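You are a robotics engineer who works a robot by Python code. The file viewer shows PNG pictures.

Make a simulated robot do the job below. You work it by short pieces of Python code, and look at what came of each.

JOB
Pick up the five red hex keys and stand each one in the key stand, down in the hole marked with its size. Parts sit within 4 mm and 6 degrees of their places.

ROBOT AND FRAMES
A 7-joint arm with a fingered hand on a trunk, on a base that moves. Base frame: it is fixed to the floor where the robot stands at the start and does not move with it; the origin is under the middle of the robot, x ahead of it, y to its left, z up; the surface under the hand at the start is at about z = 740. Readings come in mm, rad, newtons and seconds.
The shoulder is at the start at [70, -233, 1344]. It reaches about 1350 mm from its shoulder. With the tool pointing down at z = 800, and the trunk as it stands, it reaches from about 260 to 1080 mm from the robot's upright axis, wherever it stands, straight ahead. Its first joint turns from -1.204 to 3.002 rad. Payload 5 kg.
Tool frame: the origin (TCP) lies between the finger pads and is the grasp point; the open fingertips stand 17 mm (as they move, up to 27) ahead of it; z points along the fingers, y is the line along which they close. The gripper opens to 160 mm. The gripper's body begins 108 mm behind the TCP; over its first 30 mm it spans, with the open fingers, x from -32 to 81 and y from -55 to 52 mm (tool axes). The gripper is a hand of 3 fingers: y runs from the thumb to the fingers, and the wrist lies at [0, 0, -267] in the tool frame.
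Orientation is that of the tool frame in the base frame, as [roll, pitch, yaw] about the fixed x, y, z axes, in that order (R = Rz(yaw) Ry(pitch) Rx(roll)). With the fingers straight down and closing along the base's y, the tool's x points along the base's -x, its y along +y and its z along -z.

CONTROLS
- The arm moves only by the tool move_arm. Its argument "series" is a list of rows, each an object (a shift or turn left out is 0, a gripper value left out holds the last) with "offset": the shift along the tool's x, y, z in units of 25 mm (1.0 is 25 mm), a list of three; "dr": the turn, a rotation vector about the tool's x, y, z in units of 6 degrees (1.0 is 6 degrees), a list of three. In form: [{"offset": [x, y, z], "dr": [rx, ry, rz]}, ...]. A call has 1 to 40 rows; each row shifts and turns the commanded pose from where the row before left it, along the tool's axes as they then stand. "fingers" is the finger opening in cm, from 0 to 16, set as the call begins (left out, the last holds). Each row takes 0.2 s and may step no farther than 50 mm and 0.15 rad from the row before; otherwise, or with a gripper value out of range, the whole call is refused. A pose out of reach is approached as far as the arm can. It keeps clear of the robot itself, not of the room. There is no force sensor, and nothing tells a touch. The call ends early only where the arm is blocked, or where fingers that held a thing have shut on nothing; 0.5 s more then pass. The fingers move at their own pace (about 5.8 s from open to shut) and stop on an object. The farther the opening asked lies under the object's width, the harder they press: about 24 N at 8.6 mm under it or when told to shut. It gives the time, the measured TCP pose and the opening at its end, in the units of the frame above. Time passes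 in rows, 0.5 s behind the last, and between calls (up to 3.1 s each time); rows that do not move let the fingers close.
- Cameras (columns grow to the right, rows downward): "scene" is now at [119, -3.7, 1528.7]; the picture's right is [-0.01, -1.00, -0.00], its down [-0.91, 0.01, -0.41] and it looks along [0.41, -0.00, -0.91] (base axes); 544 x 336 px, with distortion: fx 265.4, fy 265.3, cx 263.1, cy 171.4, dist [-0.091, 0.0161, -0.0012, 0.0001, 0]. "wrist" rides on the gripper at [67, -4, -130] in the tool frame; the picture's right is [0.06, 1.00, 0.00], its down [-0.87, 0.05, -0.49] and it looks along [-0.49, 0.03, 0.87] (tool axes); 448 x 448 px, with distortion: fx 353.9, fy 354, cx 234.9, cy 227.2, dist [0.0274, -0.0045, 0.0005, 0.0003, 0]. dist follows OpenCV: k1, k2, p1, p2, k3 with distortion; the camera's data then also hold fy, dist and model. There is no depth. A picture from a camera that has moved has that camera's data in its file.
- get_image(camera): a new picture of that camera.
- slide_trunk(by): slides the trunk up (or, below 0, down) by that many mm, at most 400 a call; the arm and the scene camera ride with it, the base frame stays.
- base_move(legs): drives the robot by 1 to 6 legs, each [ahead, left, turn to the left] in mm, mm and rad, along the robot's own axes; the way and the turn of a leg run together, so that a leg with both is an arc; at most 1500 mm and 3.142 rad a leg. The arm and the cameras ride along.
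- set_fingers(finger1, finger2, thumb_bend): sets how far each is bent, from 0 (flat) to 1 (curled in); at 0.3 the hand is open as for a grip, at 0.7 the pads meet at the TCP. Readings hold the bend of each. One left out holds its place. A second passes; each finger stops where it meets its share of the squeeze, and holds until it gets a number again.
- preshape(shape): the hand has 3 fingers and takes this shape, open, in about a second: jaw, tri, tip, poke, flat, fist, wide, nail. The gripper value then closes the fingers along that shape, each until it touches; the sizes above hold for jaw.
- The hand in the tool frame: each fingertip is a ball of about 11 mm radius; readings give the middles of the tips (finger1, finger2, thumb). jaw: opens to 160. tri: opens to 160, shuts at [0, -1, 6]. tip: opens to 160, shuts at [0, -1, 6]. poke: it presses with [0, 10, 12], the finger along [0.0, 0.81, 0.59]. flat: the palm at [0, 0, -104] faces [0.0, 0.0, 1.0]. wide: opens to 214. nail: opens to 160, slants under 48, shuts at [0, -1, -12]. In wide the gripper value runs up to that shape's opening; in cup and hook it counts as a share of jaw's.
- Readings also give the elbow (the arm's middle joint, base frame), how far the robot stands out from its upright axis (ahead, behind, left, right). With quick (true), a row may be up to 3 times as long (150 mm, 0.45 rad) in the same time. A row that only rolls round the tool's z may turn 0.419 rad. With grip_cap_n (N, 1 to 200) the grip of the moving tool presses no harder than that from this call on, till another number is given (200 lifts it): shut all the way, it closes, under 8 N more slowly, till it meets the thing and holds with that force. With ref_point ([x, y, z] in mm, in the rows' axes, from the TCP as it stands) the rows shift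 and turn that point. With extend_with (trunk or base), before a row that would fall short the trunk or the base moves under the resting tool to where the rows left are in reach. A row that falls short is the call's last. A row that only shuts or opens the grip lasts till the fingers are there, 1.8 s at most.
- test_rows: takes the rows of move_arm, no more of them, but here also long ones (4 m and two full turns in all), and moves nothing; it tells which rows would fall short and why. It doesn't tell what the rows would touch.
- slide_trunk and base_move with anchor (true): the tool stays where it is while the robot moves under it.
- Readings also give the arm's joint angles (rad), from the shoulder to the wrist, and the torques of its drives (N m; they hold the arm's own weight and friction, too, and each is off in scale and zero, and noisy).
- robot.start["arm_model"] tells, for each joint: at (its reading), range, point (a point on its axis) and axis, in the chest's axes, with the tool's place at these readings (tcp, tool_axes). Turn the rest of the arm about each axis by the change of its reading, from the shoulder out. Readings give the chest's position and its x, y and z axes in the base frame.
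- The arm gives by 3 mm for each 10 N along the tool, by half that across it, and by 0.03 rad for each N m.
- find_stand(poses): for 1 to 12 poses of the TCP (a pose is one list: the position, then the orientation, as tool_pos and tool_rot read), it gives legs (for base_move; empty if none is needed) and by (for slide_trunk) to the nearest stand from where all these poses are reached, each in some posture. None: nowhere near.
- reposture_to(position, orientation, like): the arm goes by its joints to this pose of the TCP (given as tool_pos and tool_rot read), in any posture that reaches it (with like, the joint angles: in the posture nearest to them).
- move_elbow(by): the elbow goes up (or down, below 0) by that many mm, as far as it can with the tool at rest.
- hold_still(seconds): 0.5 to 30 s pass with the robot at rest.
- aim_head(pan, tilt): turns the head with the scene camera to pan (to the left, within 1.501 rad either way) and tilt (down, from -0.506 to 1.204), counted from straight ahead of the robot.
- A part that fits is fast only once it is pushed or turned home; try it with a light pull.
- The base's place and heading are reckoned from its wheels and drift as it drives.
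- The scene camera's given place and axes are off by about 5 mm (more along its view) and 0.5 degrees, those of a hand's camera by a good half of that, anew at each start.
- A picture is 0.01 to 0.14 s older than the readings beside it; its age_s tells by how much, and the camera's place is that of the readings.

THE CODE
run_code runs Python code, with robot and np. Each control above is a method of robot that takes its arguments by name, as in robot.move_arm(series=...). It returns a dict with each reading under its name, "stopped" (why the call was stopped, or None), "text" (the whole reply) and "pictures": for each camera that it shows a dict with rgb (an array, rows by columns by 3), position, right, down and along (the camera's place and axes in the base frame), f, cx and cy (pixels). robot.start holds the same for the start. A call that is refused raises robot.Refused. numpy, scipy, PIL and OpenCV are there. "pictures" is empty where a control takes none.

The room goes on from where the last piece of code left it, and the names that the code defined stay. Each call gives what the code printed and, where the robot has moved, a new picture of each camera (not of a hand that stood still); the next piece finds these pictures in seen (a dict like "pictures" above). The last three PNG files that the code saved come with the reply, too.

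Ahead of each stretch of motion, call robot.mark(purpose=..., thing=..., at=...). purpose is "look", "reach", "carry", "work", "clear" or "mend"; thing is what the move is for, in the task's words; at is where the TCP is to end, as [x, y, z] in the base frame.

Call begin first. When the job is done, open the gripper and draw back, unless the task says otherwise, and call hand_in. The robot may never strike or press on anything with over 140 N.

Request:
begin()

```text
The code runs in /workdir/runs/start0.
time_s: 0.0
tool_pos: [689.3, 94.0, 1081.5]
tool_rot: [3.138, -0.002, 3.14]
grip_width: 160.0
shape: jaw
bend: [0.3, 0.3, 0.3]
fingertips: [[15.2, 90.2, 6.5], [-14.5, 90.2, 7.3], [1.0, -91.7, 5.1]]
joint angles: [2.077, 0.166, -2.014, 1.833, -1.105, 0.389, 1.648]
joint torques: [47.02, 12.95, 9.06, -8.71, 0.11, -0.02, 0.4]
elbow: [566.9, -291.2, 1602.7]
trunk travel left (down, up): [-734.0, 206.0]
robot x, y, heading: [-2.7, 1.5, 0.004]
stands out: [740.0, 280.0, 280.0, 378.0]
chest position: [6.9, -2.6, 1344.7]
chest axes: [[1.0, 0.0, -0.0047], [0.0, 1.0, 0.0018], [0.0047, -0.0018, 1.0]]
head pan, tilt: [-0.014, 1.141]
at 0 s; pictures: scene, wrist
```

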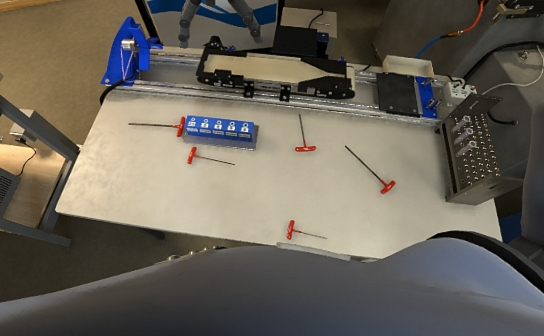

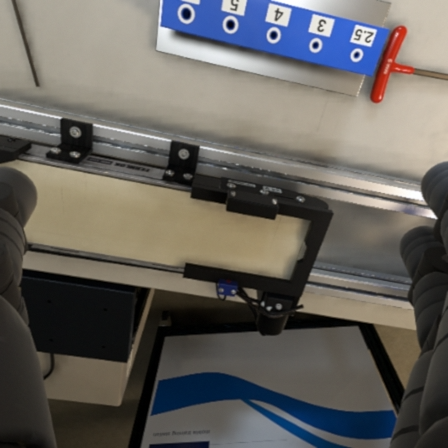

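```python
import numpy as np, cv2
from PIL import Image
s=robot.start
print(s.keys())
for k,v in s.items():
    if k not in('pictures','text'): print(k,v)
for c,p in s['pictures'].items():
    print(c,{k:v for k,v in p.items() if k!='rgb'})
im=s['pictures']['scene']['rgb']
Image.fromarray(im).resize((544*3,336*3),Image.LANCZOS).save('s0.png')
Image.fromarray(im[90:260,110:410]).resize((1500,850),Image.LANCZOS).save('s1.png')
Image.fromarray(s['pictures']['wrist']['rgb']).resize((1120,1120),Image.LANCZOS).save('w0.png')
```

```text
dict_keys(['stopped', 'text', 'time_s', 'tool_pos', 'tool_rot', 'grip_width', 'shape', 'bend', 'fingertips', 'joint angles', 'joint torques', 'elbow', 'trunk travel left (down, up)', 'robot x, y, heading', 'stands out', 'chest position', 'chest axes', 'head pan, tilt', 'pictures', 'arm_model'])
stopped None
time_s 0.0
tool_pos [689.3, 94.0, 1081.5]
tool_rot [3.138, -0.002, 3.14]
grip_width 160.0
shape jaw
bend [0.3, 0.3, 0.3]
fingertips [[15.2, 90.2, 6.5], [-14.5, 90.2, 7.3], [1.0, -91.7, 5.1]]
joint angles [2.077, 0.166, -2.014, 1.833, -1.105, 0.389, 1.648]
joint torques [47.02, 12.95, 9.06, -8.71, 0.11, -0.02, 0.4]
elbow [566.9, -291.2, 1602.7]
trunk travel left (down, up) [-734.0, 206.0]
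robot x, y, heading [-2.7, 1.5, 0.004]
stands out [740.0, 280.0, 280.0, 378.0]
chest position [6.9, -2.6, 1344.7]
chest axes [[1.0, 0.0, -0.0047], [0.0, 1.0, 0.0018], [0.0047, -0.0018, 1.0]]
head pan, tilt [-0.014, 1.141]
arm_model {'at': [2.07642, 0.16616, -2.01359, 1.83312, -1.10479, 0.38921, 1.64777], 'range': [[-1.15192, 2.96706], [-0.40143, 2.56563], [-2.56563, 2.56563], [0.03491, 2.51327], [-1.46608, 1.46608], [-2.00713, 2.00713], [-3.00197, 3.00197]], 'point': [[63.6, -142.9, 1.1], [63.6, -230.8, 1.3], [208.6, -258.5, 82.5], [559.7, -289.6, 260.6], [638.8, 96.0, 98.3], [675.2, 98.5, 11.4], [675.7, 98.4, -43.6]], 'axis': [[0.0, -1.0, 0.0018], [0.4886, -0.0016, -0.8725], [0.8605, -0.1645, 0.4821], [-0.3796, 0.424, 0.8223], [0.9192, 0.0721, 0.3872], [-0.0769, 0.997, -0.0032], [0.0085, -0.0026, -1.0]], 'slides': [False, False, False, False, False, False, False], 'tcp': [677.5, 97.9, -255.3], 'tool_axes': [[-1.0, 0.0, -0.0085], [0.0, 1.0, -0.0026], [0.0085, -0.0026, -1.0]]}
scene {'position': array([ 119. ,   -3.7, 1528.7]), 'right': array([-0.0147, -0.9999, -0.0017]), 'down': array([-0.9109,  0.0141, -0.4123]), 'along': array([ 0.4123, -0.0045, -0.911 ]), 'f': 265.4, 'cx': 263.1, 'cy': 171.4, 'fy': 265.3, 'dist': array([-0.091 ,  0.0161, -0.0012,  0.0001,  0.    ]), 'model': 'radial', 'age_s': 0.015}
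wrist {'position': array([ 621.1,   89.1, 1212.9]), 'right': array([-0.0621,  0.9981,  0.0023]), 'down': array([0.8692, 0.0529, 0.4915]), 'along': array([ 0.4905,  0.0325, -0.8709]), 'f': 353.9, 'cx': 234.9, 'cy': 227.2, 'fy': 354.0, 'dist': array([ 0.0274, -0.0045,  0.0005,  0.0003,  0.    ]), 'model': 'radial', 'age_s': 0.045}
at 0 s; pictures: s0.png, s1.png, w0.png
```

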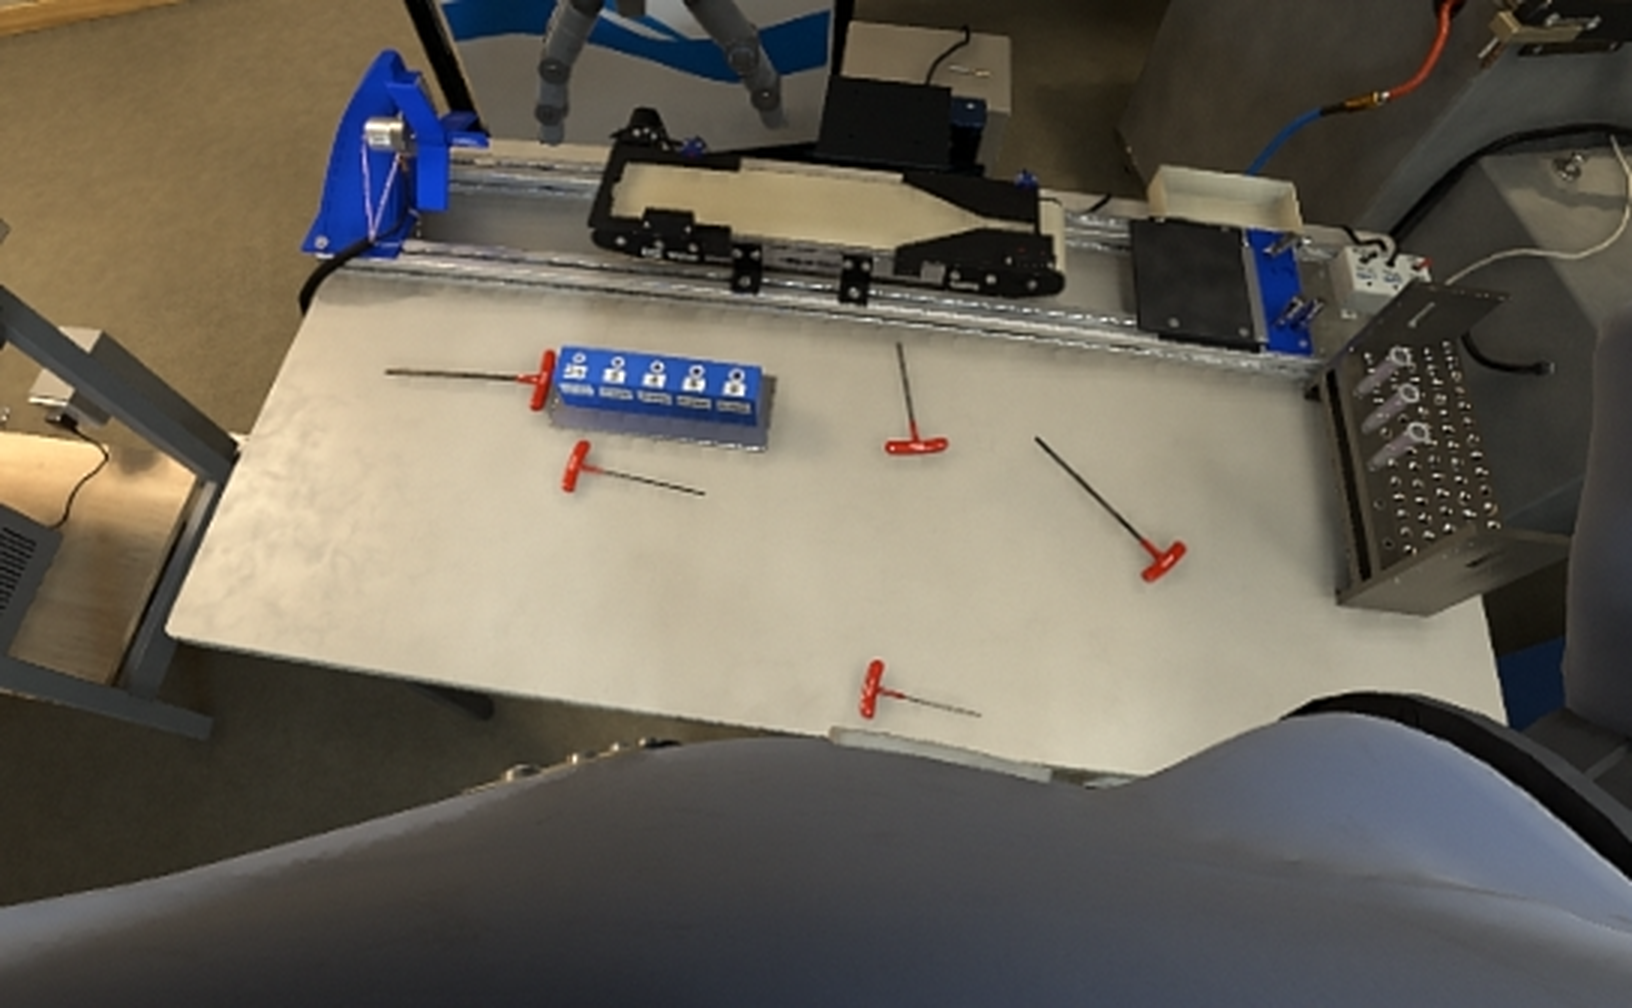

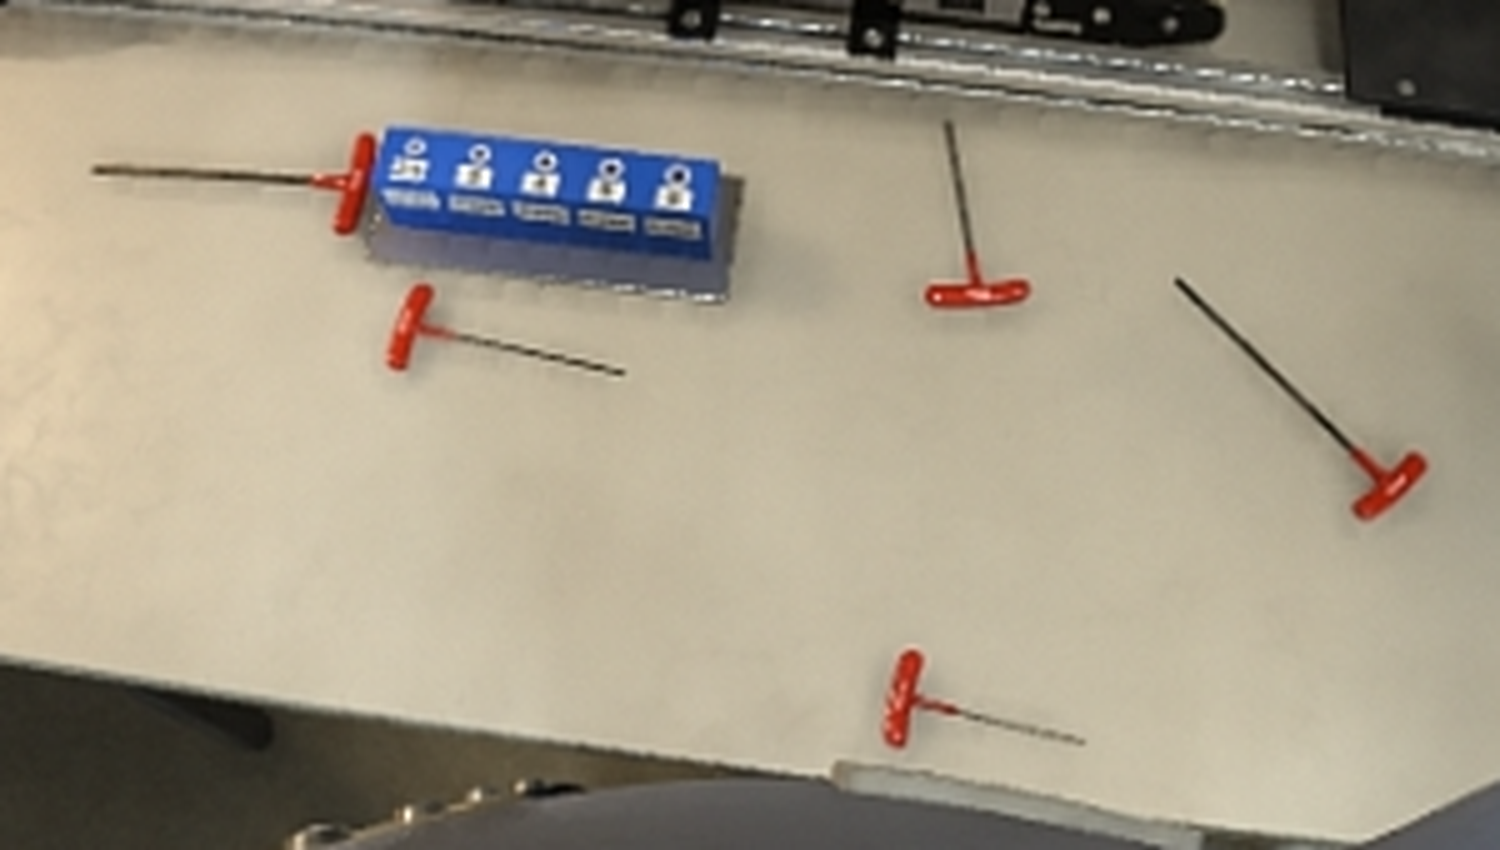

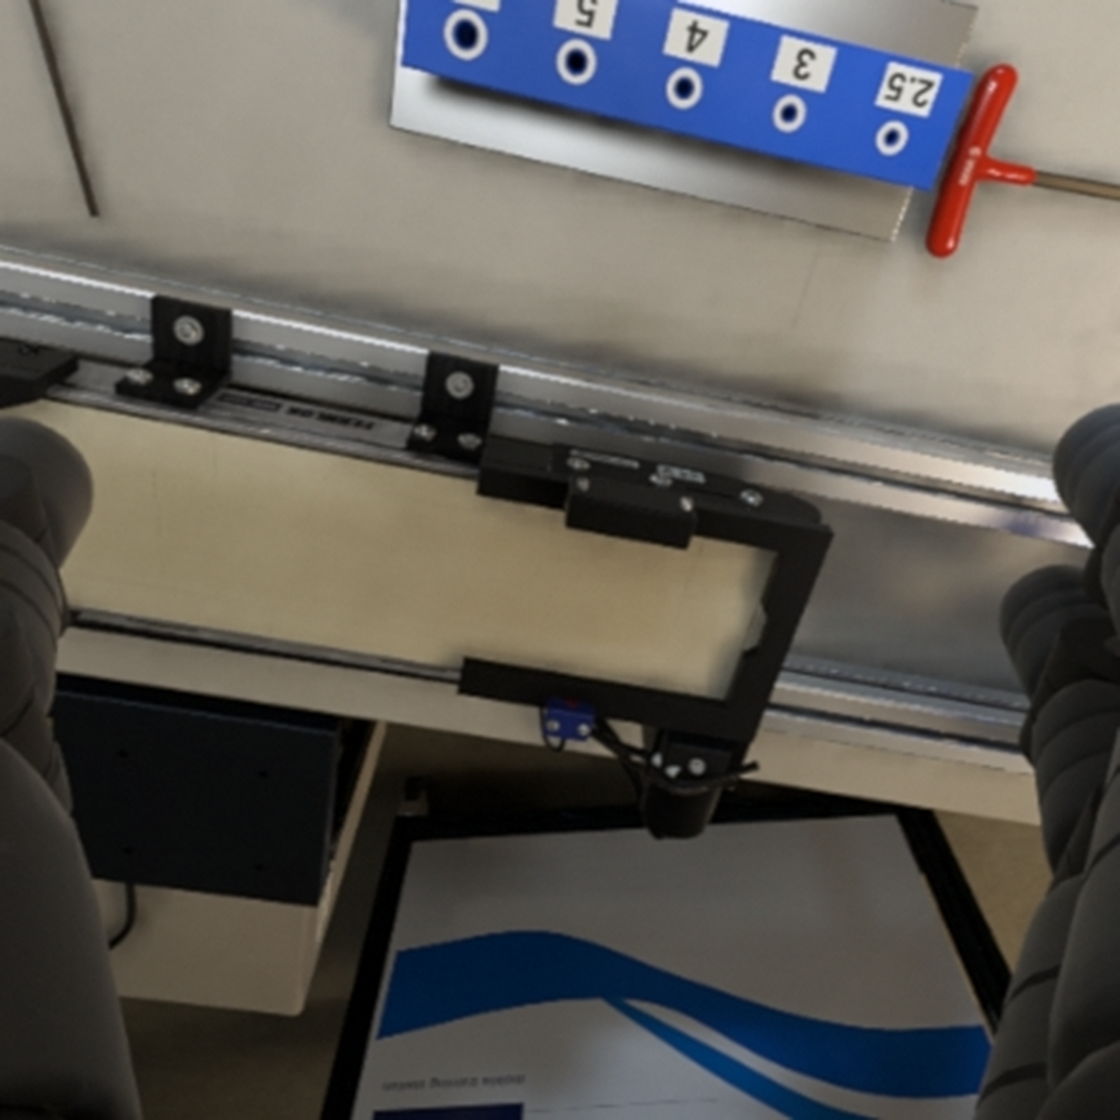

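```python
from scipy.spatial.transform import Rotation as Rot
def Kof(p): return np.array([[p['f'],0,p['cx']],[0,p.get('fy',p['f']),p['cy']],[0,0,1.]])
def Rcam(p):
    M=np.array([p['right'],p['down'],p['along']],float).T
    u,_,vt=np.linalg.svd(M); return u@vt
def ray(p,u,v):
    x=cv2.undistortPoints(np.array([[[u,v]]],float),Kof(p),np.array(p['dist'],float))[0,0]
    d=Rcam(p)@np.array([x[0],x[1],1.]); return np.array(p['position'],float),d/np.linalg.norm(d)
def onz(p,u,v,z):
    o,d=ray(p,u,v); return o+d*(z-o[2])/d[2]
def proj(p,X):
    X=np.atleast_2d(np.array(X,float)); Xc=(X-np.array(p['position']))@Rcam(p)
    uv,_=cv2.projectPoints(Xc,np.zeros(3),np.zeros(3),Kof(p),np.array(p['dist'],float)); return uv[:,0,:]
def tri(rays):
    A=np.zeros((3,3));b=np.zeros(3)
    for o,d in rays:
        M=np.eye(3)-np.outer(d,d);A+=M;b+=M@o
    X=np.linalg.solve(A,b)
    return X,[np.linalg.norm(np.cross(X-o,d)) for o,d in rays]
def crop(p,x0,y0,x1,y1,k,name,grid=True):
    im=p['rgb'] if isinstance(p,dict) else p
    a=cv2.resize(np.ascontiguousarray(im[y0:y1,x0:x1]),None,fx=k,fy=k,interpolation=cv2.INTER_CUBIC)
    a=np.ascontiguousarray(np.clip(a,0,255).astype(np.uint8))
    if grid:
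        st=10 if k>=5 else 20
        for x in range((x0//st+1)*st,x1,st):
            X=int((x-x0+.5)*k); cv2.line(a,(X,0),(X,8),(0,255,0),1); cv2.putText(a,str(x),(X-12,20),0,.38,(0,255,0),1)
        for y in range((y0//st+1)*st,y1,st):
            Y=int((y-y0+.5)*k); cv2.line(a,(0,Y),(8,Y),(0,255,0),1); cv2.putText(a,str(y),(10,Y+4),0,.38,(0,255,0),1)
    Image.fromarray(a).save(name); return a
np.set_printoptions(precision=2,suppress=True,linewidth=150)
S0=s['pictures']['scene'];W0=s['pictures']['wrist']
def s1(u,v): return (110+(u+.5)/5-.5,90+(v+.5)/5-.5)
def w0(u,v): return ((u+.5)/2.5-.5,(v+.5)/2.5-.5)
hs={'2.5':((415,147),(891,137)),'3':((480,154),(789,113)),'4':((545,161),(684,88)),'5':((611,168),(576,61)),'6':((678,175),(466,34))}
for k,(a,b) in hs.items():
    print(k,tri([ray(S0,*s1(*a)),ray(W0,*w0(*b))]))
print('tip',tri([ray(S0,*s1(948,121)),ray(W0,*w0(95,216))]))
print('hend',tri([ray(S0,*s1(366,140)),ray(W0,*w0(941,243))]))
print('hend2',tri([ray(S0,*s1(345,226)),ray(W0,*w0(1002,79))]))
print('neck',tri([ray(S0,*s1(313,181)),ray(W0,*w0(1033,177))]))
print('plate',tri([ray(S0,*s1(745,177)),ray(W0,*w0(390,126))]))
keys={'A':[(367,133),(344,234),(93,170)],'B':[(424,285),(396,370),(626,373)],'C':[(926,296),(1030,289),(948,121)],'D':[(1424,457),(1357,516),(1176,280)],'E':[(912,651),(894,747),(1085,743)]}
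for k,(a,b,t) in keys.items():
    A=onz(S0,*s1(*a),748);B=onz(S0,*s1(*b),748);T=onz(S0,*s1(*t),742)
    M=(A+B)/2
    print(k,A,B,T,'mid',M,'hl',np.linalg.norm(A-B),'len',np.linalg.norm(T-M),'dir',np.degrees(np.arctan2(*(T-M)[1::-1])))
# several frames averaged
fr=[robot.get_image(camera='scene')['pictures']['scene']['rgb'].astype(float) for i in range(6)]
print(np.std(fr,0).mean())
av=np.mean(fr,0)
crop(av,120,105,270,175,10,'a.png');crop(av,275,105,405,250,8,'b.png')
crop(W0,340,10,448,115,10,'c.png')
```

```text
2.5 (array([639.04, 219.67, 806.93]), [np.float64(3.731707188875981), np.float64(3.731707188875894)])
3 (array([632.5 , 175.9 , 807.42]), [np.float64(3.4538259621468965), np.float64(3.4538259621468894)])
4 (array([625.94, 132.32, 808.1 ]), [np.float64(3.540078342092078), np.float64(3.5400783420920217)])
5 (array([619.1 ,  88.65, 809.37]), [np.float64(3.535904627069273), np.float64(3.535904627069303)])
6 (array([612.77,  45.28, 809.88]), [np.float64(3.1837726300532645), np.float64(3.1837726300532037)])
tip (array([ 698.88, -142.71,  749.34]), [np.float64(2.4171357526348505), np.float64(2.4171357526348847)])
hend (array([686.86, 273.64, 749.82]), [np.float64(4.081595384781597), np.float64(4.081595384781534)])
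hend2 (array([615.74, 281.75, 748.34]), [np.float64(2.835155715100655), np.float64(2.83515571510044)])
neck (array([655.42, 310.35, 745.68]), [np.float64(3.170635175996803), np.float64(3.1706351759968783)])
plate (array([650.03,   2.87, 752.25]), [np.float64(2.915466418925343), np.float64(2.9154664189254342)])
A [695.62 278.63 748.  ] [610.26 284.78 748.  ] [673.77 481.84 742.  ] mid [652.94 281.71 748.  ] hl 85.57970153571243 len 201.29707802941883 dir 84.05739756638957
B [568.33 224.43 748.  ] [504.26 237.05 748.  ] [502.54  85.36 742.  ] mid [536.3  230.74 748.  ] hl 65.30198545759679 len 149.36805535270418 dir -103.073240520611
C [ 554.1 -115.4  748. ] [ 558.57 -186.27  748.  ] [ 702.42 -141.94  742.  ] mid [ 556.34 -150.83  748.  ] hl 71.01334000631869 len 146.47195509598785 dir 3.483250069646686
D [ 431.23 -433.02  748.  ] [ 391.84 -380.06  748.  ] [ 567.84 -289.55  742.  ] mid [ 411.54 -406.54  748.  ] hl 66.0086694711071 len 195.33366288908755 dir 36.813250974039654
E [311.8  -91.75 748.  ] [254.85 -78.08 748.  ] [ 255.64 -191.71  742.  ] mid [283.33 -84.91 748.  ] hl 58.56993206019608 len 110.48455869522603 dir -104.53348039152354
0.678197442022108
at 0 s; pictures: a.png, b.png, c.png
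```

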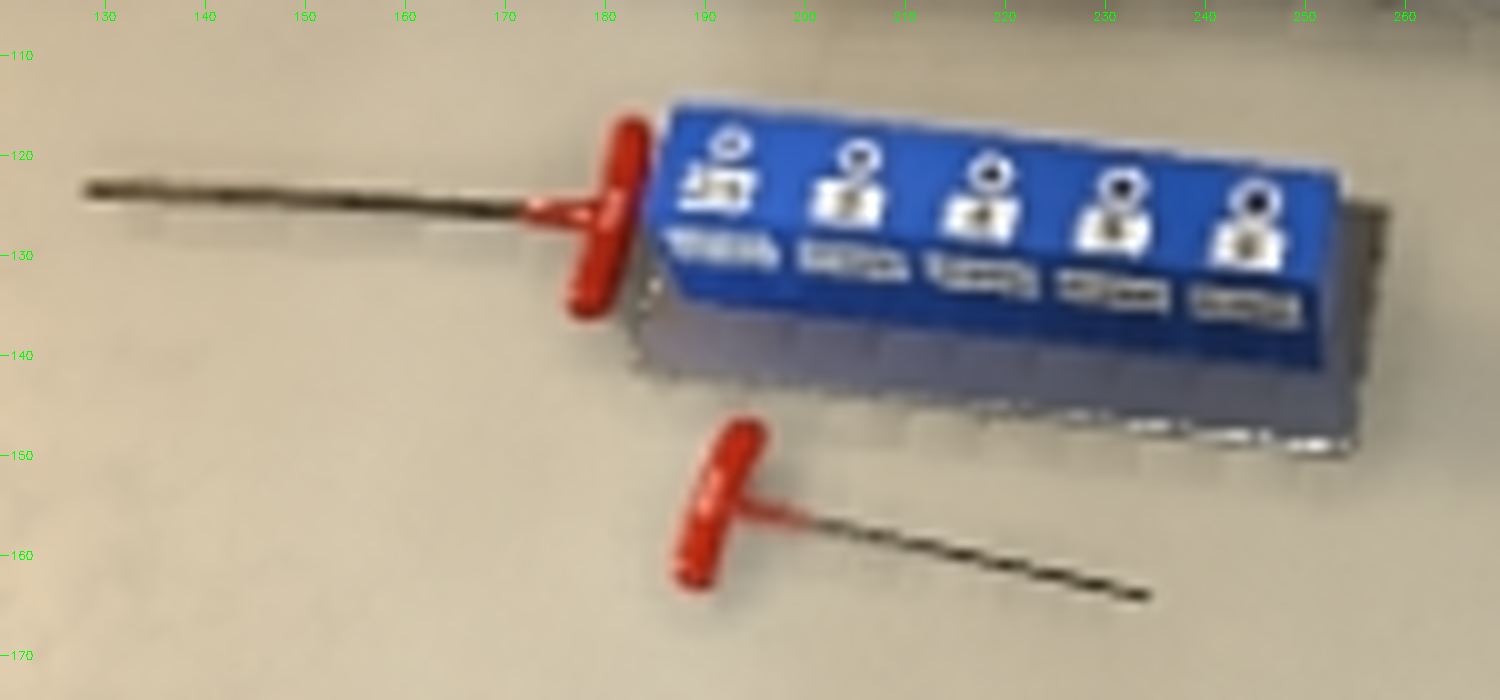

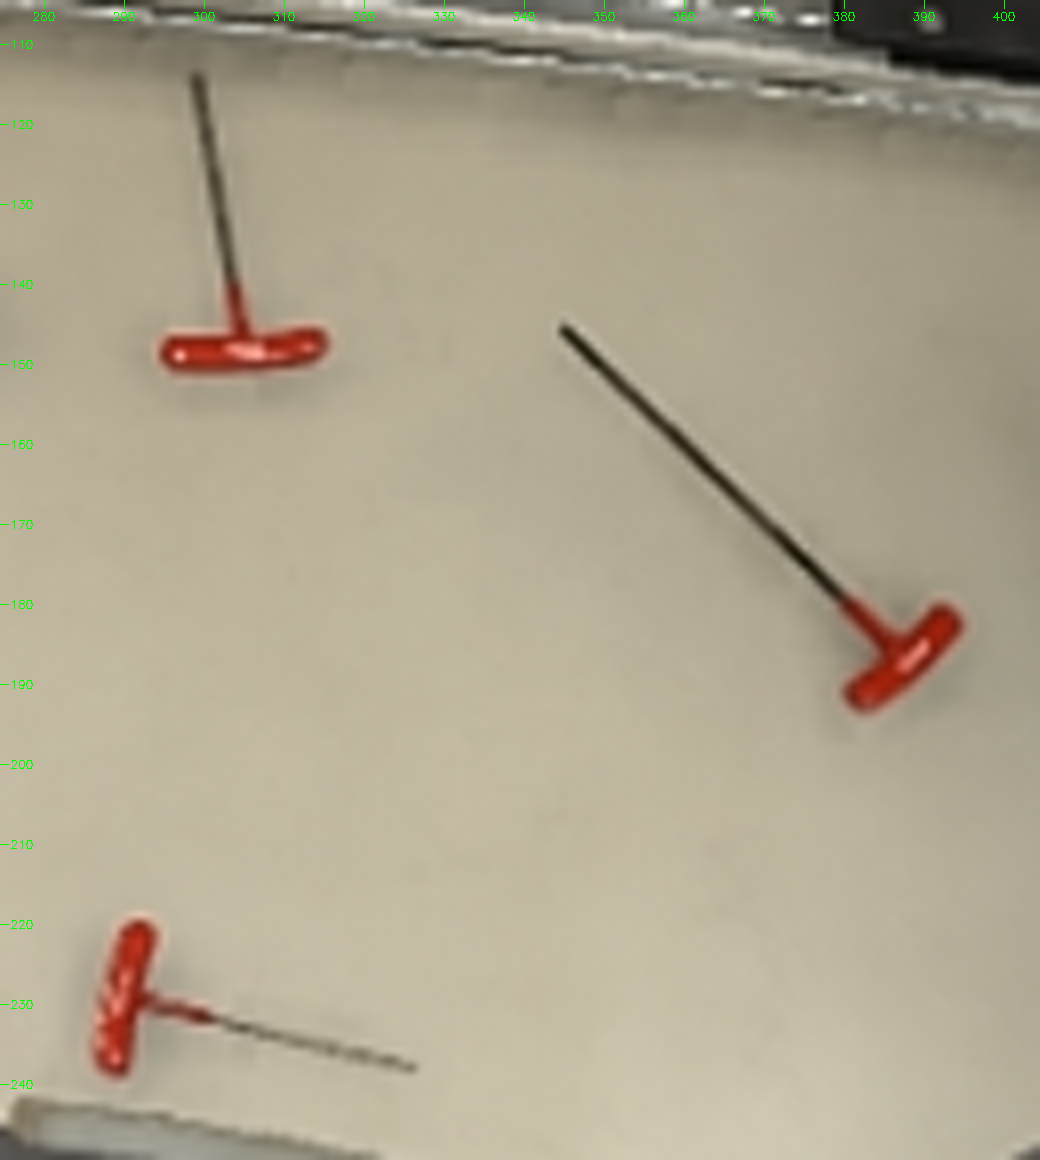

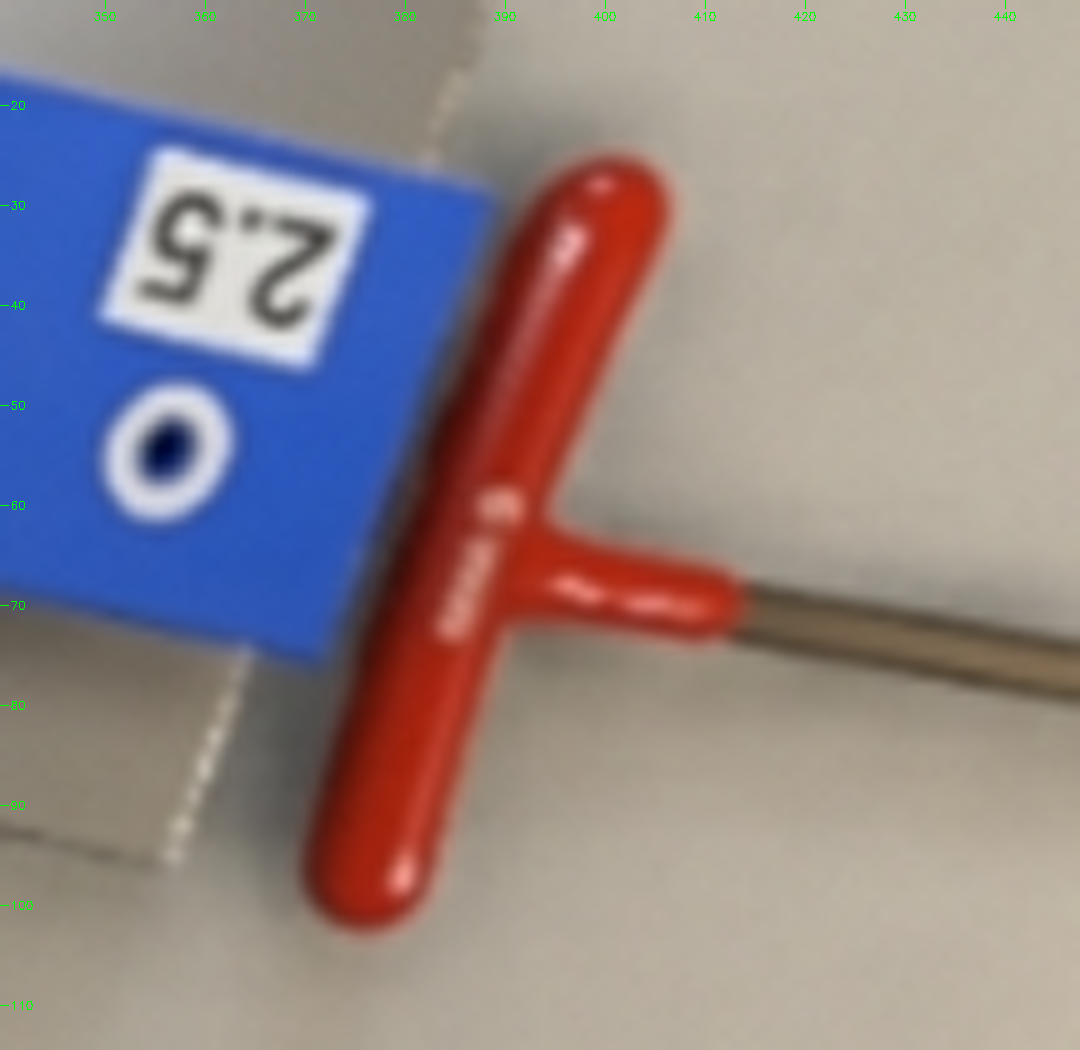

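```python
from scipy.optimize import least_squares
AM=s['arm_model']
q0=np.array(AM['at']);rng=np.array(AM['range']);PT=np.array(AM['point']);AX=np.array(AM['axis']);AX/=np.linalg.norm(AX,axis=1)[:,None]
CH=np.array(s['chest position']);CR=np.array(s['chest axes']).T
def fk(q,ch=CH):
    R=np.eye(3);t=np.zeros(3);pts=[]
    for i in range(7):
        pts.append(R@PT[i]+t)
        Ri=Rot.from_rotvec(AX[i]*(q[i]-q0[i])).as_matrix()
        t=R@(PT[i]-Ri@PT[i])+t;R=R@Ri
    return ch+CR@(R@np.array(AM['tcp'])+t),CR@R@np.array(AM['tool_axes']).T,[ch+CR@p for p in pts]
def ik(P,R,qi,ch=CH,w=1.0):
    def f(q):
        p,r,_=fk(q,ch)
        return np.r_[p-P,300*Rot.from_matrix(r@R.T).as_rotvec(),w*(q-qi)]
    o=least_squares(f,np.clip(qi,rng[:,0]+.03,rng[:,1]-.03),bounds=(rng[:,0]+.02,rng[:,1]-.02))
    return o.x,np.linalg.norm(o.fun[:6])
def Rdown(xdeg):
    a=np.radians(xdeg);x=np.array([np.cos(a),np.sin(a),0]);z=np.array([0,0,-1.]);return np.array([x,np.cross(z,x),z]).T
def Rhor(head,opt):
    a=np.radians(head);z=np.array([np.cos(a),np.sin(a),0])
    if opt==1: y=np.array([0,0,-1.]);x=np.cross(y,z)
    else: x=np.array([0,0,1.]);y=np.cross(z,x)
    return np.array([x,y,z]).T
for opt in(1,3):
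  for head in(110,81,55,30,0,-38):
    for P in([639,220,900],[613,45,1000]):
        best=[]
        for j7 in(-2.5,2.5):
            qi=q0.copy();qi[6]=j7
            q,e=ik(np.array(P,float),Rhor(head,opt),qi)
            if e<2: print(opt,head,P,q,round(e,2),'elbow',fk(q)[2][3])
for nm,P,d in(('E',[283,-85,757],-104),('B',[536,230,757],-103),('C',[556,-150,757],3),('D',[411,-406,757],37),('A',[653,281,757],84)):
  for opt in(1,3):
    xd=d+90 if opt==1 else d+180
    for j7 in(-2.,2.):
        qi=q0.copy();qi[6]=j7
        q,e=ik(np.array(P,float),Rdown(xd),qi)
        if e<2: print(nm,opt,xd,q,round(e,2),'elbow',fk(q)[2][3])
crop(W0,165,0,385,75,7,'a.png')
crop(av,165,0,275,55,12,'b.png')
```

```text
1 110 [639, 220, 900] [ 0.98  0.49 -1.51  1.55 -0.33  0.78 -2.33] 0.01 elbow [ 497.64 -462.44 1059.  ]
1 110 [613, 45, 1000] [ 1.12  0.82 -1.6   1.82 -0.21  0.87 -2.19] 0.01 elbow [ 439.6  -618.79 1166.15]
1 81 [639, 220, 900] [ 0.91  0.6  -1.66  1.84  0.18  0.21 -2.23] 0.01 elbow [ 452.22 -519.31 1046.27]
1 81 [613, 45, 1000] [ 1.15  0.94 -1.84  2.09  0.26  0.3  -2.11] 0.01 elbow [ 394.75 -666.2  1189.11]
1 55 [639, 220, 900] [ 0.77  0.55 -1.69  1.98  0.56 -0.26 -2.45] 0.01 elbow [ 414.16 -494.04  983.58]
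1 55 [613, 45, 1000] [ 1.    0.91 -1.87  2.27  0.61 -0.22 -2.33] 0.01 elbow [ 379.12 -654.31 1134.48]
1 30 [639, 220, 900] [ 0.46  0.34 -1.51  1.98  0.96 -0.44 -2.94] 0.01 elbow [ 312.01 -387.85  860.83]
1 30 [639, 220, 900] [ 1.43 -0.1  -2.34  1.96 -1.22 -1.98  0.29] 0.02 elbow [ 617.83 -152.45 1241.72]
1 30 [613, 45, 1000] [ 0.59  0.7  -1.61  2.34  1.03 -0.52 -2.9 ] 0.02 elbow [ 324.11 -564.35  967.1 ]
3 110 [639, 220, 900] [ 1.01  0.49 -1.58  1.56 -0.25  0.79  2.42] 0.01 elbow [ 505.84 -463.65 1072.65]
3 110 [613, 45, 1000] [ 1.16  0.82 -1.66  1.82 -0.16  0.88  2.55] 0.01 elbow [ 445.19 -618.57 1177.64]
3 81 [639, 220, 900] [ 0.95  0.6  -1.71  1.84  0.22  0.21  2.51] 0.01 elbow [ 461.77 -517.87 1057.45]
3 81 [613, 45, 1000] [ 1.17  0.94 -1.87  2.09  0.28  0.3   2.61] 0.01 elbow [ 398.49 -665.13 1194.03]
3 55 [639, 220, 900] [ 0.8   0.54 -1.73  1.98  0.59 -0.27  2.28] 0.01 elbow [ 424.64 -492.47  992.66]
3 55 [613, 45, 1000] [ 1.01  0.91 -1.89  2.27  0.62 -0.22  2.38] 0.01 elbow [ 381.87 -653.57 1137.06]
3 30 [639, 220, 900] [ 1.59 -0.25 -2.55  1.99 -0.74 -1.9  -1.46] 0.01 elbow [ 610.49  -75.62 1326.44]
3 30 [639, 220, 900] [ 0.49  0.35 -1.55  1.97  0.99 -0.46  1.78] 0.02 elbow [ 325.14 -388.68  867.87]
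3 30 [613, 45, 1000] [ 0.6   0.7  -1.62  2.34  1.04 -0.52  1.81] 0.02 elbow [ 327.3  -564.2   969.13]
3 0 [639, 220, 900] [ 0.09 -0.06 -1.2   1.79  1.24 -0.17  1.3 ] 0.01 elbow [ 136.33 -165.45  790.37]
3 0 [613, 45, 1000] [ 0.02  0.16 -1.09  2.25  1.2  -0.31  1.1 ] 0.02 elbow [  96.88 -288.66  785.7 ]
B 1 -13 [ 1.57 -0.13 -2.09  1.74 -1.06 -0.08 -1.07] 0.01 elbow [ 623.47 -129.71 1327.33]
B 3 77 [ 1.71 -0.22 -2.25  1.76 -0.84  0.01 -2.55] 0.0 elbow [ 609.74  -81.25 1399.18]
C 1 93 [ 1.65  0.55 -2.26  2.11 -0.96 -0.26  2.98] 0.01 elbow [ 565.51 -500.99 1359.41]
C 3 183 [ 1.74  0.47 -2.4   2.12 -0.83 -0.23  1.44] 0.01 elbow [ 579.77 -466.19 1402.61]
D 1 127 [ 1.79  1.17 -2.54  2.32 -0.9  -0.42  1.88] 0.01 elbow [ 311.05 -741.86 1366.04]
D 3 217 [ 1.7   1.21 -2.43  2.31 -0.96 -0.43  0.3 ] 0.01 elbow [ 294.28 -749.87 1346.57]
D 3 217 [ 1.79  1.17 -2.55  2.32 -0.9  -0.42  0.31] 0.02 elbow [ 311.65 -741.55 1366.68]
A 1 174 [ 1.65 -0.25 -2.22  1.43 -0.91  0.16  1.82] 0.0 elbow [ 606.99  -64.43 1366.91]
A 3 264 [ 1.45 -0.15 -1.92  1.38 -1.22 -0.06  0.07] 0.01 elbow [ 615.18 -116.58 1264.48]
A 3 264 [ 1.8  -0.38 -2.46  1.47 -0.61  0.3   0.44] 0.01 elbow [ 575.75   -2.28 1435.52]
at 0 s; pictures: a.png, b.png
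```

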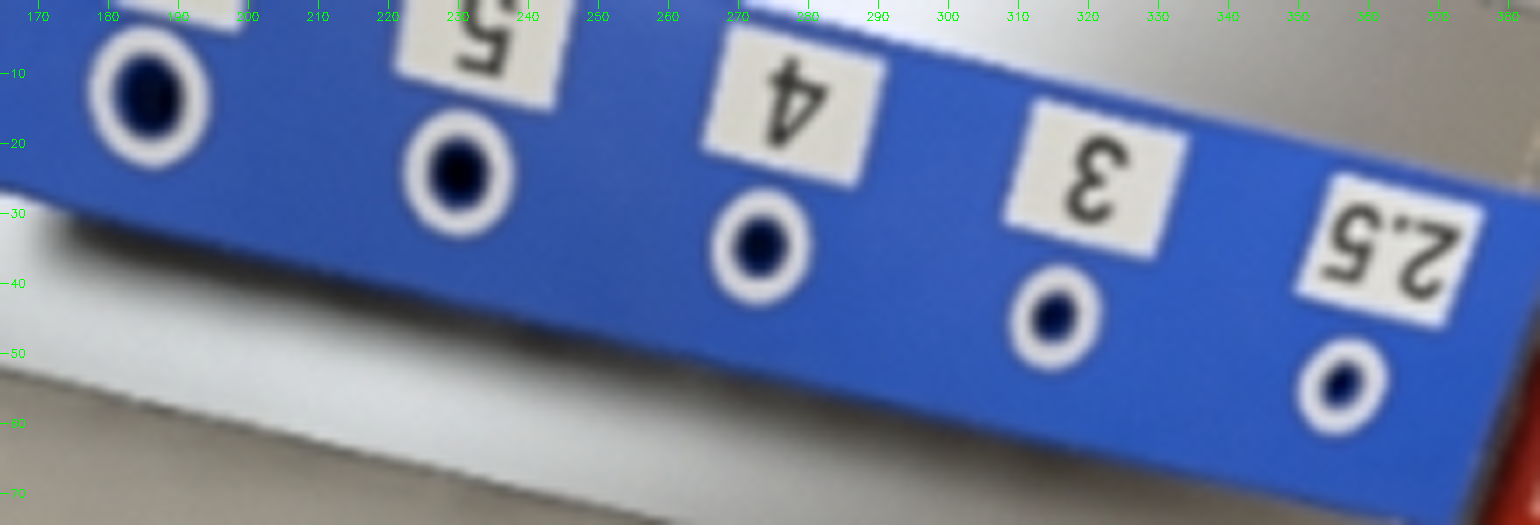

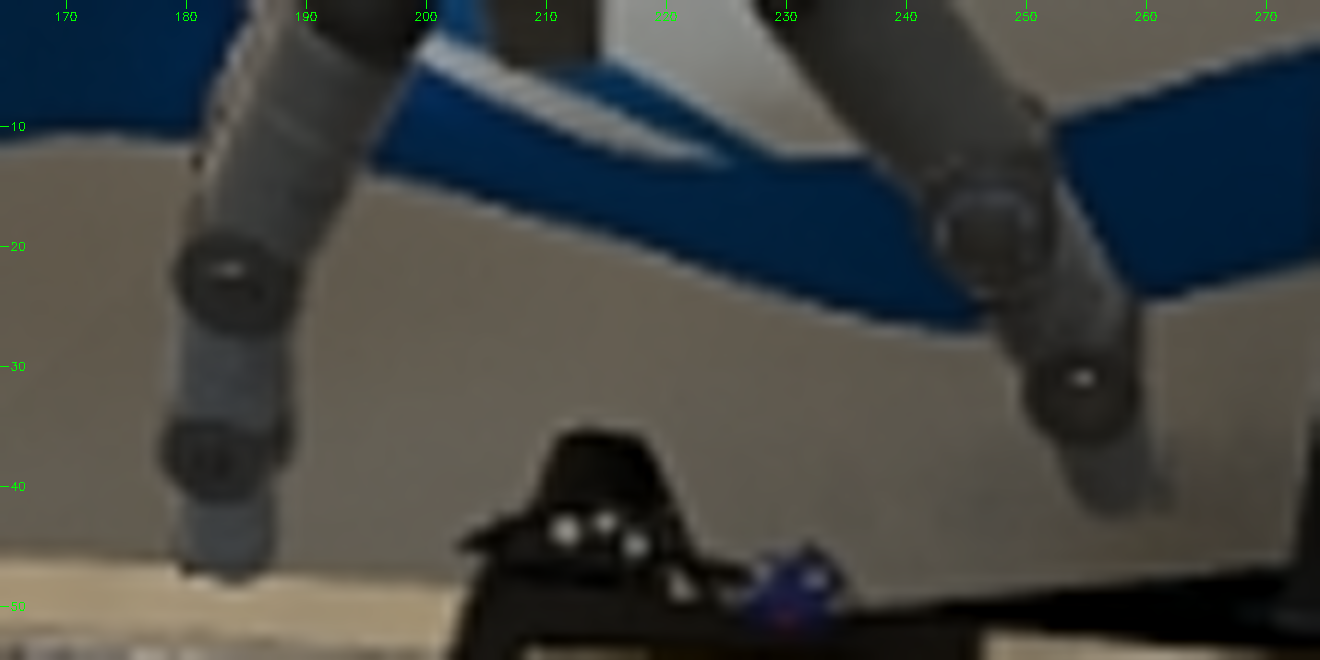

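```python
def pose(r): return np.array(r['tool_pos'],float),Rot.from_euler('xyz',r['tool_rot']).as_matrix()
def eul(R): return Rot.from_matrix(R).as_euler('xyz')
PE=np.array([275,-118,760.])
for dz in(0,50,100,150,200):
  for dx in (0,-60):
    for j7 in(-2.5,2.5):
        qi=np.array([1.7,.9,-2.3,2.3,-.9,-.3,j7])
        q,e=ik(PE,Rdown(76),qi,CH+[dx,0,dz])
        q2,e2=ik(PE+[0,0,80],Rdown(76),q,CH+[dx,0,dz])
        print(dz,dx,q,round(e,1),round(e2,1),fk(q,CH+[dx,0,dz])[2][3])
print(robot.find_stand(poses=[list(PE)+list(eul(Rdown(76))),list(PE+[0,0,80])+list(eul(Rdown(76))),[639,220,850]+list(eul(Rhor(81,3)))])['text'])
def rows_between(P0,R0,P1,R1):
    return {'offset':list(R0.T@(P1-P0)/25),'dr':list(np.degrees(Rot.from_matrix(R0.T@R1).as_rotvec())/6)}
P,R=pose(s)
for tot in(-104,256):
    ps=[(P,R)]+[(P+(PE+[0,0,60]-P)*t,Rdown(180+tot*t)) for t in np.linspace(0,1,9)[1:]]+[(PE,Rdown(76))]
    print(robot.test_rows(series=[rows_between(*ps[i],*ps[i+1]) for i in range(len(ps)-1)])['text'])
```

```text
0 0 [ 1.6   0.11 -2.55  2.49 -0.82 -0.66 -2.38] 19.2 68.4 [ 631.84 -272.97 1331.91]
0 0 [ 1.43  0.68 -2.55  2.49 -0.46 -0.85  2.98] 90.2 131.9 [ 511.58 -570.32 1251.59]
0 -60 [ 1.52  0.37 -2.31  2.47 -1.07 -0.6  -2.51] 0.0 35.1 [ 541.35 -412.83 1291.9 ]
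0 -60 [ 0.52  0.89 -1.16  2.43 -1.45 -0.73  2.98] 86.3 115.9 [ 211.59 -648.12 1022.14]
50 0 [ 1.37  0.31 -2.37  2.45 -1.1  -0.77 -2.44] 0.0 39.1 [ 596.64 -380.56 1259.73]
50 0 [ 0.31  0.85 -1.15  2.42 -1.45 -0.94  2.98] 70.9 104.8 [ 207.56 -633.81 1024.14]
50 -60 [ 1.44  0.39 -2.34  2.38 -1.03 -0.66 -2.61] 0.0 8.0 [ 532.06 -421.26 1297.64]
50 -60 [ 0.48  0.84 -1.2   2.35 -1.45 -0.81  2.98] 67.6 97.3 [ 208.62 -626.77 1044.76]
100 0 [ 1.29  0.35 -2.39  2.36 -1.02 -0.81 -2.58] 0.0 4.9 [ 579.31 -399.67 1271.14]
100 0 [ 0.3   0.8  -1.19  2.33 -1.45 -1.    2.98] 51.2 82.5 [ 208.75 -611.04 1051.4 ]
100 -60 [ 1.36  0.4  -2.36  2.29 -0.96 -0.7  -2.72] 0.0 0.0 [ 521.17 -427.08 1309.06]
100 -60 [ 0.45  0.78 -1.23  2.26 -1.45 -0.88  2.98] 48.3 78.9 [ 206.49 -604.22 1069.86]
150 0 [ 1.23  0.37 -2.41  2.26 -0.93 -0.83 -2.72] 0.0 0.0 [ 563.11 -411.44 1289.13]
150 0 [ 0.3   0.74 -1.23  2.23 -1.45 -1.05  2.98] 31.1 63.1 [ 210.52 -587.27 1080.51]
150 -60 [ 1.3   0.4  -2.39  2.2  -0.88 -0.72 -2.82] 0.0 0.0 [ 510.52 -428.33 1325.46]
150 -60 [ 0.43  0.73 -1.26  2.16 -1.45 -0.94  2.98] 28.3 59.9 [ 205.26 -580.4  1097.13]
200 0 [ 1.17  0.37 -2.44  2.16 -0.82 -0.84 -2.85] 0.0 0.0 [ 550.1  -413.83 1312.27]
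200 0 [ 0.29  0.69 -1.26  2.12 -1.45 -1.09  2.98] 10.3 43.2 [ 213.02 -562.32 1111.27]
200 -60 [ 1.24  0.39 -2.42  2.11 -0.79 -0.73 -2.92] 0.0 0.0 [ 501.19 -423.81 1345.71]
200 -60 [ 0.41  0.67 -1.29  2.06 -1.45 -0.99  2.98] 7.6 40.4 [ 204.95 -555.19 1126.34]
solution.py:74: UserWarning: Gimbal lock detected. Setting third angle to zero since it is not possible to uniquely determine all angles.
legs: []
by: 100.0
would fall short: row 5, 6, 7, 8, 9 (row 5: joint 5, 7 at its end (1 is at the shoulder); short by 30.0 mm and 0.105 rad; the last pose is in reach with the trunk moved by 50.0 mm; with extend_with the robot looks for a place from which the rows are in reach)
fingertips at the last pose, as now bent (base frame): [[364.0, -126.0, 755.0], [357.0, -155.0, 755.0], [184.0, -97.0, 756.0]]
would fall short: row 6, 7, 8, 9 (row 6: joint 3, 4 at its end (1 is at the shoulder); short by 17.0 mm and 0.14 rad; the last pose is in reach with the trunk moved by 50.0 mm; with extend_with the robot looks for a place from which the rows are in reach)
fingertips at the last pose, as now bent (base frame): [[364.0, -126.0, 755.0], [357.0, -155.0, 755.0], [184.0, -97.0, 756.0]]
at 0 s; pictures: scene, wrist
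```

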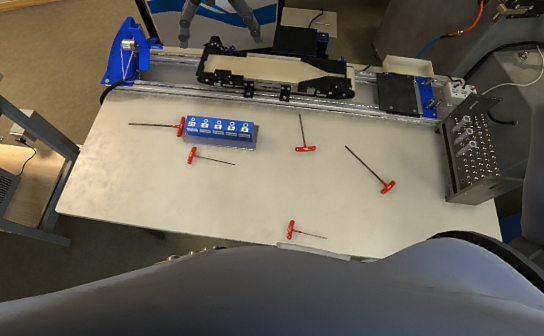

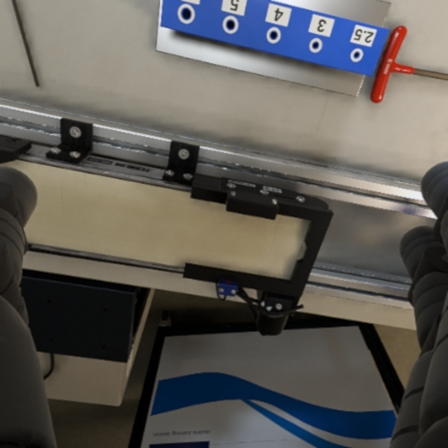

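```python
import warnings; warnings.filterwarnings('ignore')
LOG=[]   # (tag, readings, pictures)
cur=s
def keep(tag,r,n=3):
    global cur
    cur=r
    pics={}
    for c in('scene','wrist'):
        ps=[robot.get_image(camera=c)['pictures'][c] for i in range(n)]
        p=dict(ps[-1]);p['rgb']=np.mean([q['rgb'].astype(float) for q in ps],0);pics[c]=p
    LOG.append((tag,r,pics));return pics
LOG.append(('start',s,{'scene':S0,'wrist':W0}))
def show(r):
    for k in('stopped','time_s','tool_pos','tool_rot','grip_width','bend','fingertips','joint angles','joint torques','elbow','chest position','robot x, y, heading'): print(k,r.get(k))
def path_rows(fn,vmax=40.,wmax=0.14,ramp=2,nmin=1):
    ts=np.linspace(0,1,401);ps=[fn(t) for t in ts]
    c=np.r_[0,np.cumsum([max(np.linalg.norm(b[0]-a[0])/vmax,np.linalg.norm(Rot.from_matrix(a[1].T@b[1]).as_rotvec())/wmax,1e-9) for a,b in zip(ps,ps[1:])])]
    n=nmin
    while True:
        w=np.array([min(1,(i+1)/(ramp+1),(n-i)/(ramp+1)) for i in range(n)])
        if w.sum()>=c[-1]: break
        n+=1
    tt=np.interp(np.r_[0,np.cumsum(w)]/w.sum()*c[-1],c,ts);qs=[fn(t) for t in tt]
    return [{k:[float(x) for x in v] for k,v in rows_between(*a,*b).items()} for a,b in zip(qs,qs[1:])]
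def line(P0,R0,P1,R1):
    rv=Rot.from_matrix(R0.T@R1).as_rotvec()
    return lambda t:(P0+(np.array(P1)-P0)*t,R0@Rot.from_rotvec(rv*t).as_matrix())
robot.mark(purpose='reach',thing='2.5 mm red hex key',at=[275,-118,750])
r=robot.slide_trunk(by=150,anchor=True);keep('trunk',r);show(r)
r=robot.preshape(shape='nail');show(r)
P,R=pose(r)
rows=path_rows(line(P,R,np.array([565,20,1000.]),Rdown(262)))
print(len(rows),robot.test_rows(series=rows)['text'])
r=robot.move_arm(series=rows,fingers=2.2);pc=keep('way1',r);show(r)
crop(pc['wrist'],0,0,448,448,2.5,'a.png');crop(pc['scene'],100,0,420,260,4,'b.png')
```

```text
stopped None
time_s 2.9
tool_pos [689.1, 93.4, 1080.6]
tool_rot [3.138, -0.002, 3.14]
grip_width 160.0
bend [0.3, 0.3, 0.3]
fingertips [[15.2, 90.2, 6.5], [-14.5, 90.2, 7.3], [1.0, -91.7, 5.1]]
joint angles [1.899, 0.126, -2.115, 1.805, -1.014, 0.204, 1.648]
joint torques [50.29, 12.3, 9.18, -6.23, -0.05, -0.2, 0.46]
elbow [606.8, -270.1, 1657.1]
chest position [6.6, -2.0, 1492.8]
robot x, y, heading [-2.7, 1.5, 0.004]
stopped None
time_s 3.8
tool_pos [689.0, 93.4, 1080.9]
tool_rot [3.138, -0.002, 3.14]
grip_width 160.0
bend [0.3, 0.3, 0.3]
fingertips [[15.2, 90.2, 6.5], [-14.5, 90.2, 7.3], [1.0, -91.7, 5.1]]
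joint angles [1.899, 0.126, -2.115, 1.805, -1.014, 0.204, 1.648]
joint torques [49.72, 11.92, 9.89, -5.95, 0.11, 0.01, 0.42]
elbow [606.8, -270.1, 1657.1]
chest position [6.5, -2.0, 1492.9]
robot x, y, heading [-2.7, 1.5, 0.004]
13 every row is in reach
fingertips at the last pose, as now bent (base frame): [[472.0, 19.0, 994.0], [476.0, 48.0, 994.0], [654.0, 9.0, 997.0]]
stopped None
time_s 7.4
tool_pos [563.3, 20.5, 1001.4]
tool_rot [-3.14, 0.003, -1.714]
grip_width 21.9
bend [0.7, 0.7, 0.55]
fingertips [[14.3, 20.8, -11.7], [-15.1, 20.4, -11.7], [-0.2, -23.5, -14.4]]
joint angles [1.847, 0.188, -2.227, 2.1, -0.92, -0.051, 0.374]
joint torques [45.95, 11.07, 7.11, -2.29, -0.1, -0.15, 0.44]
elbow [612.0, -310.6, 1621.5]
chest position [7.9, -2.5, 1494.8]
robot x, y, heading [-2.7, 1.5, 0.004]
at 7 s; pictures: scene, wrist, a.png, b.png
```

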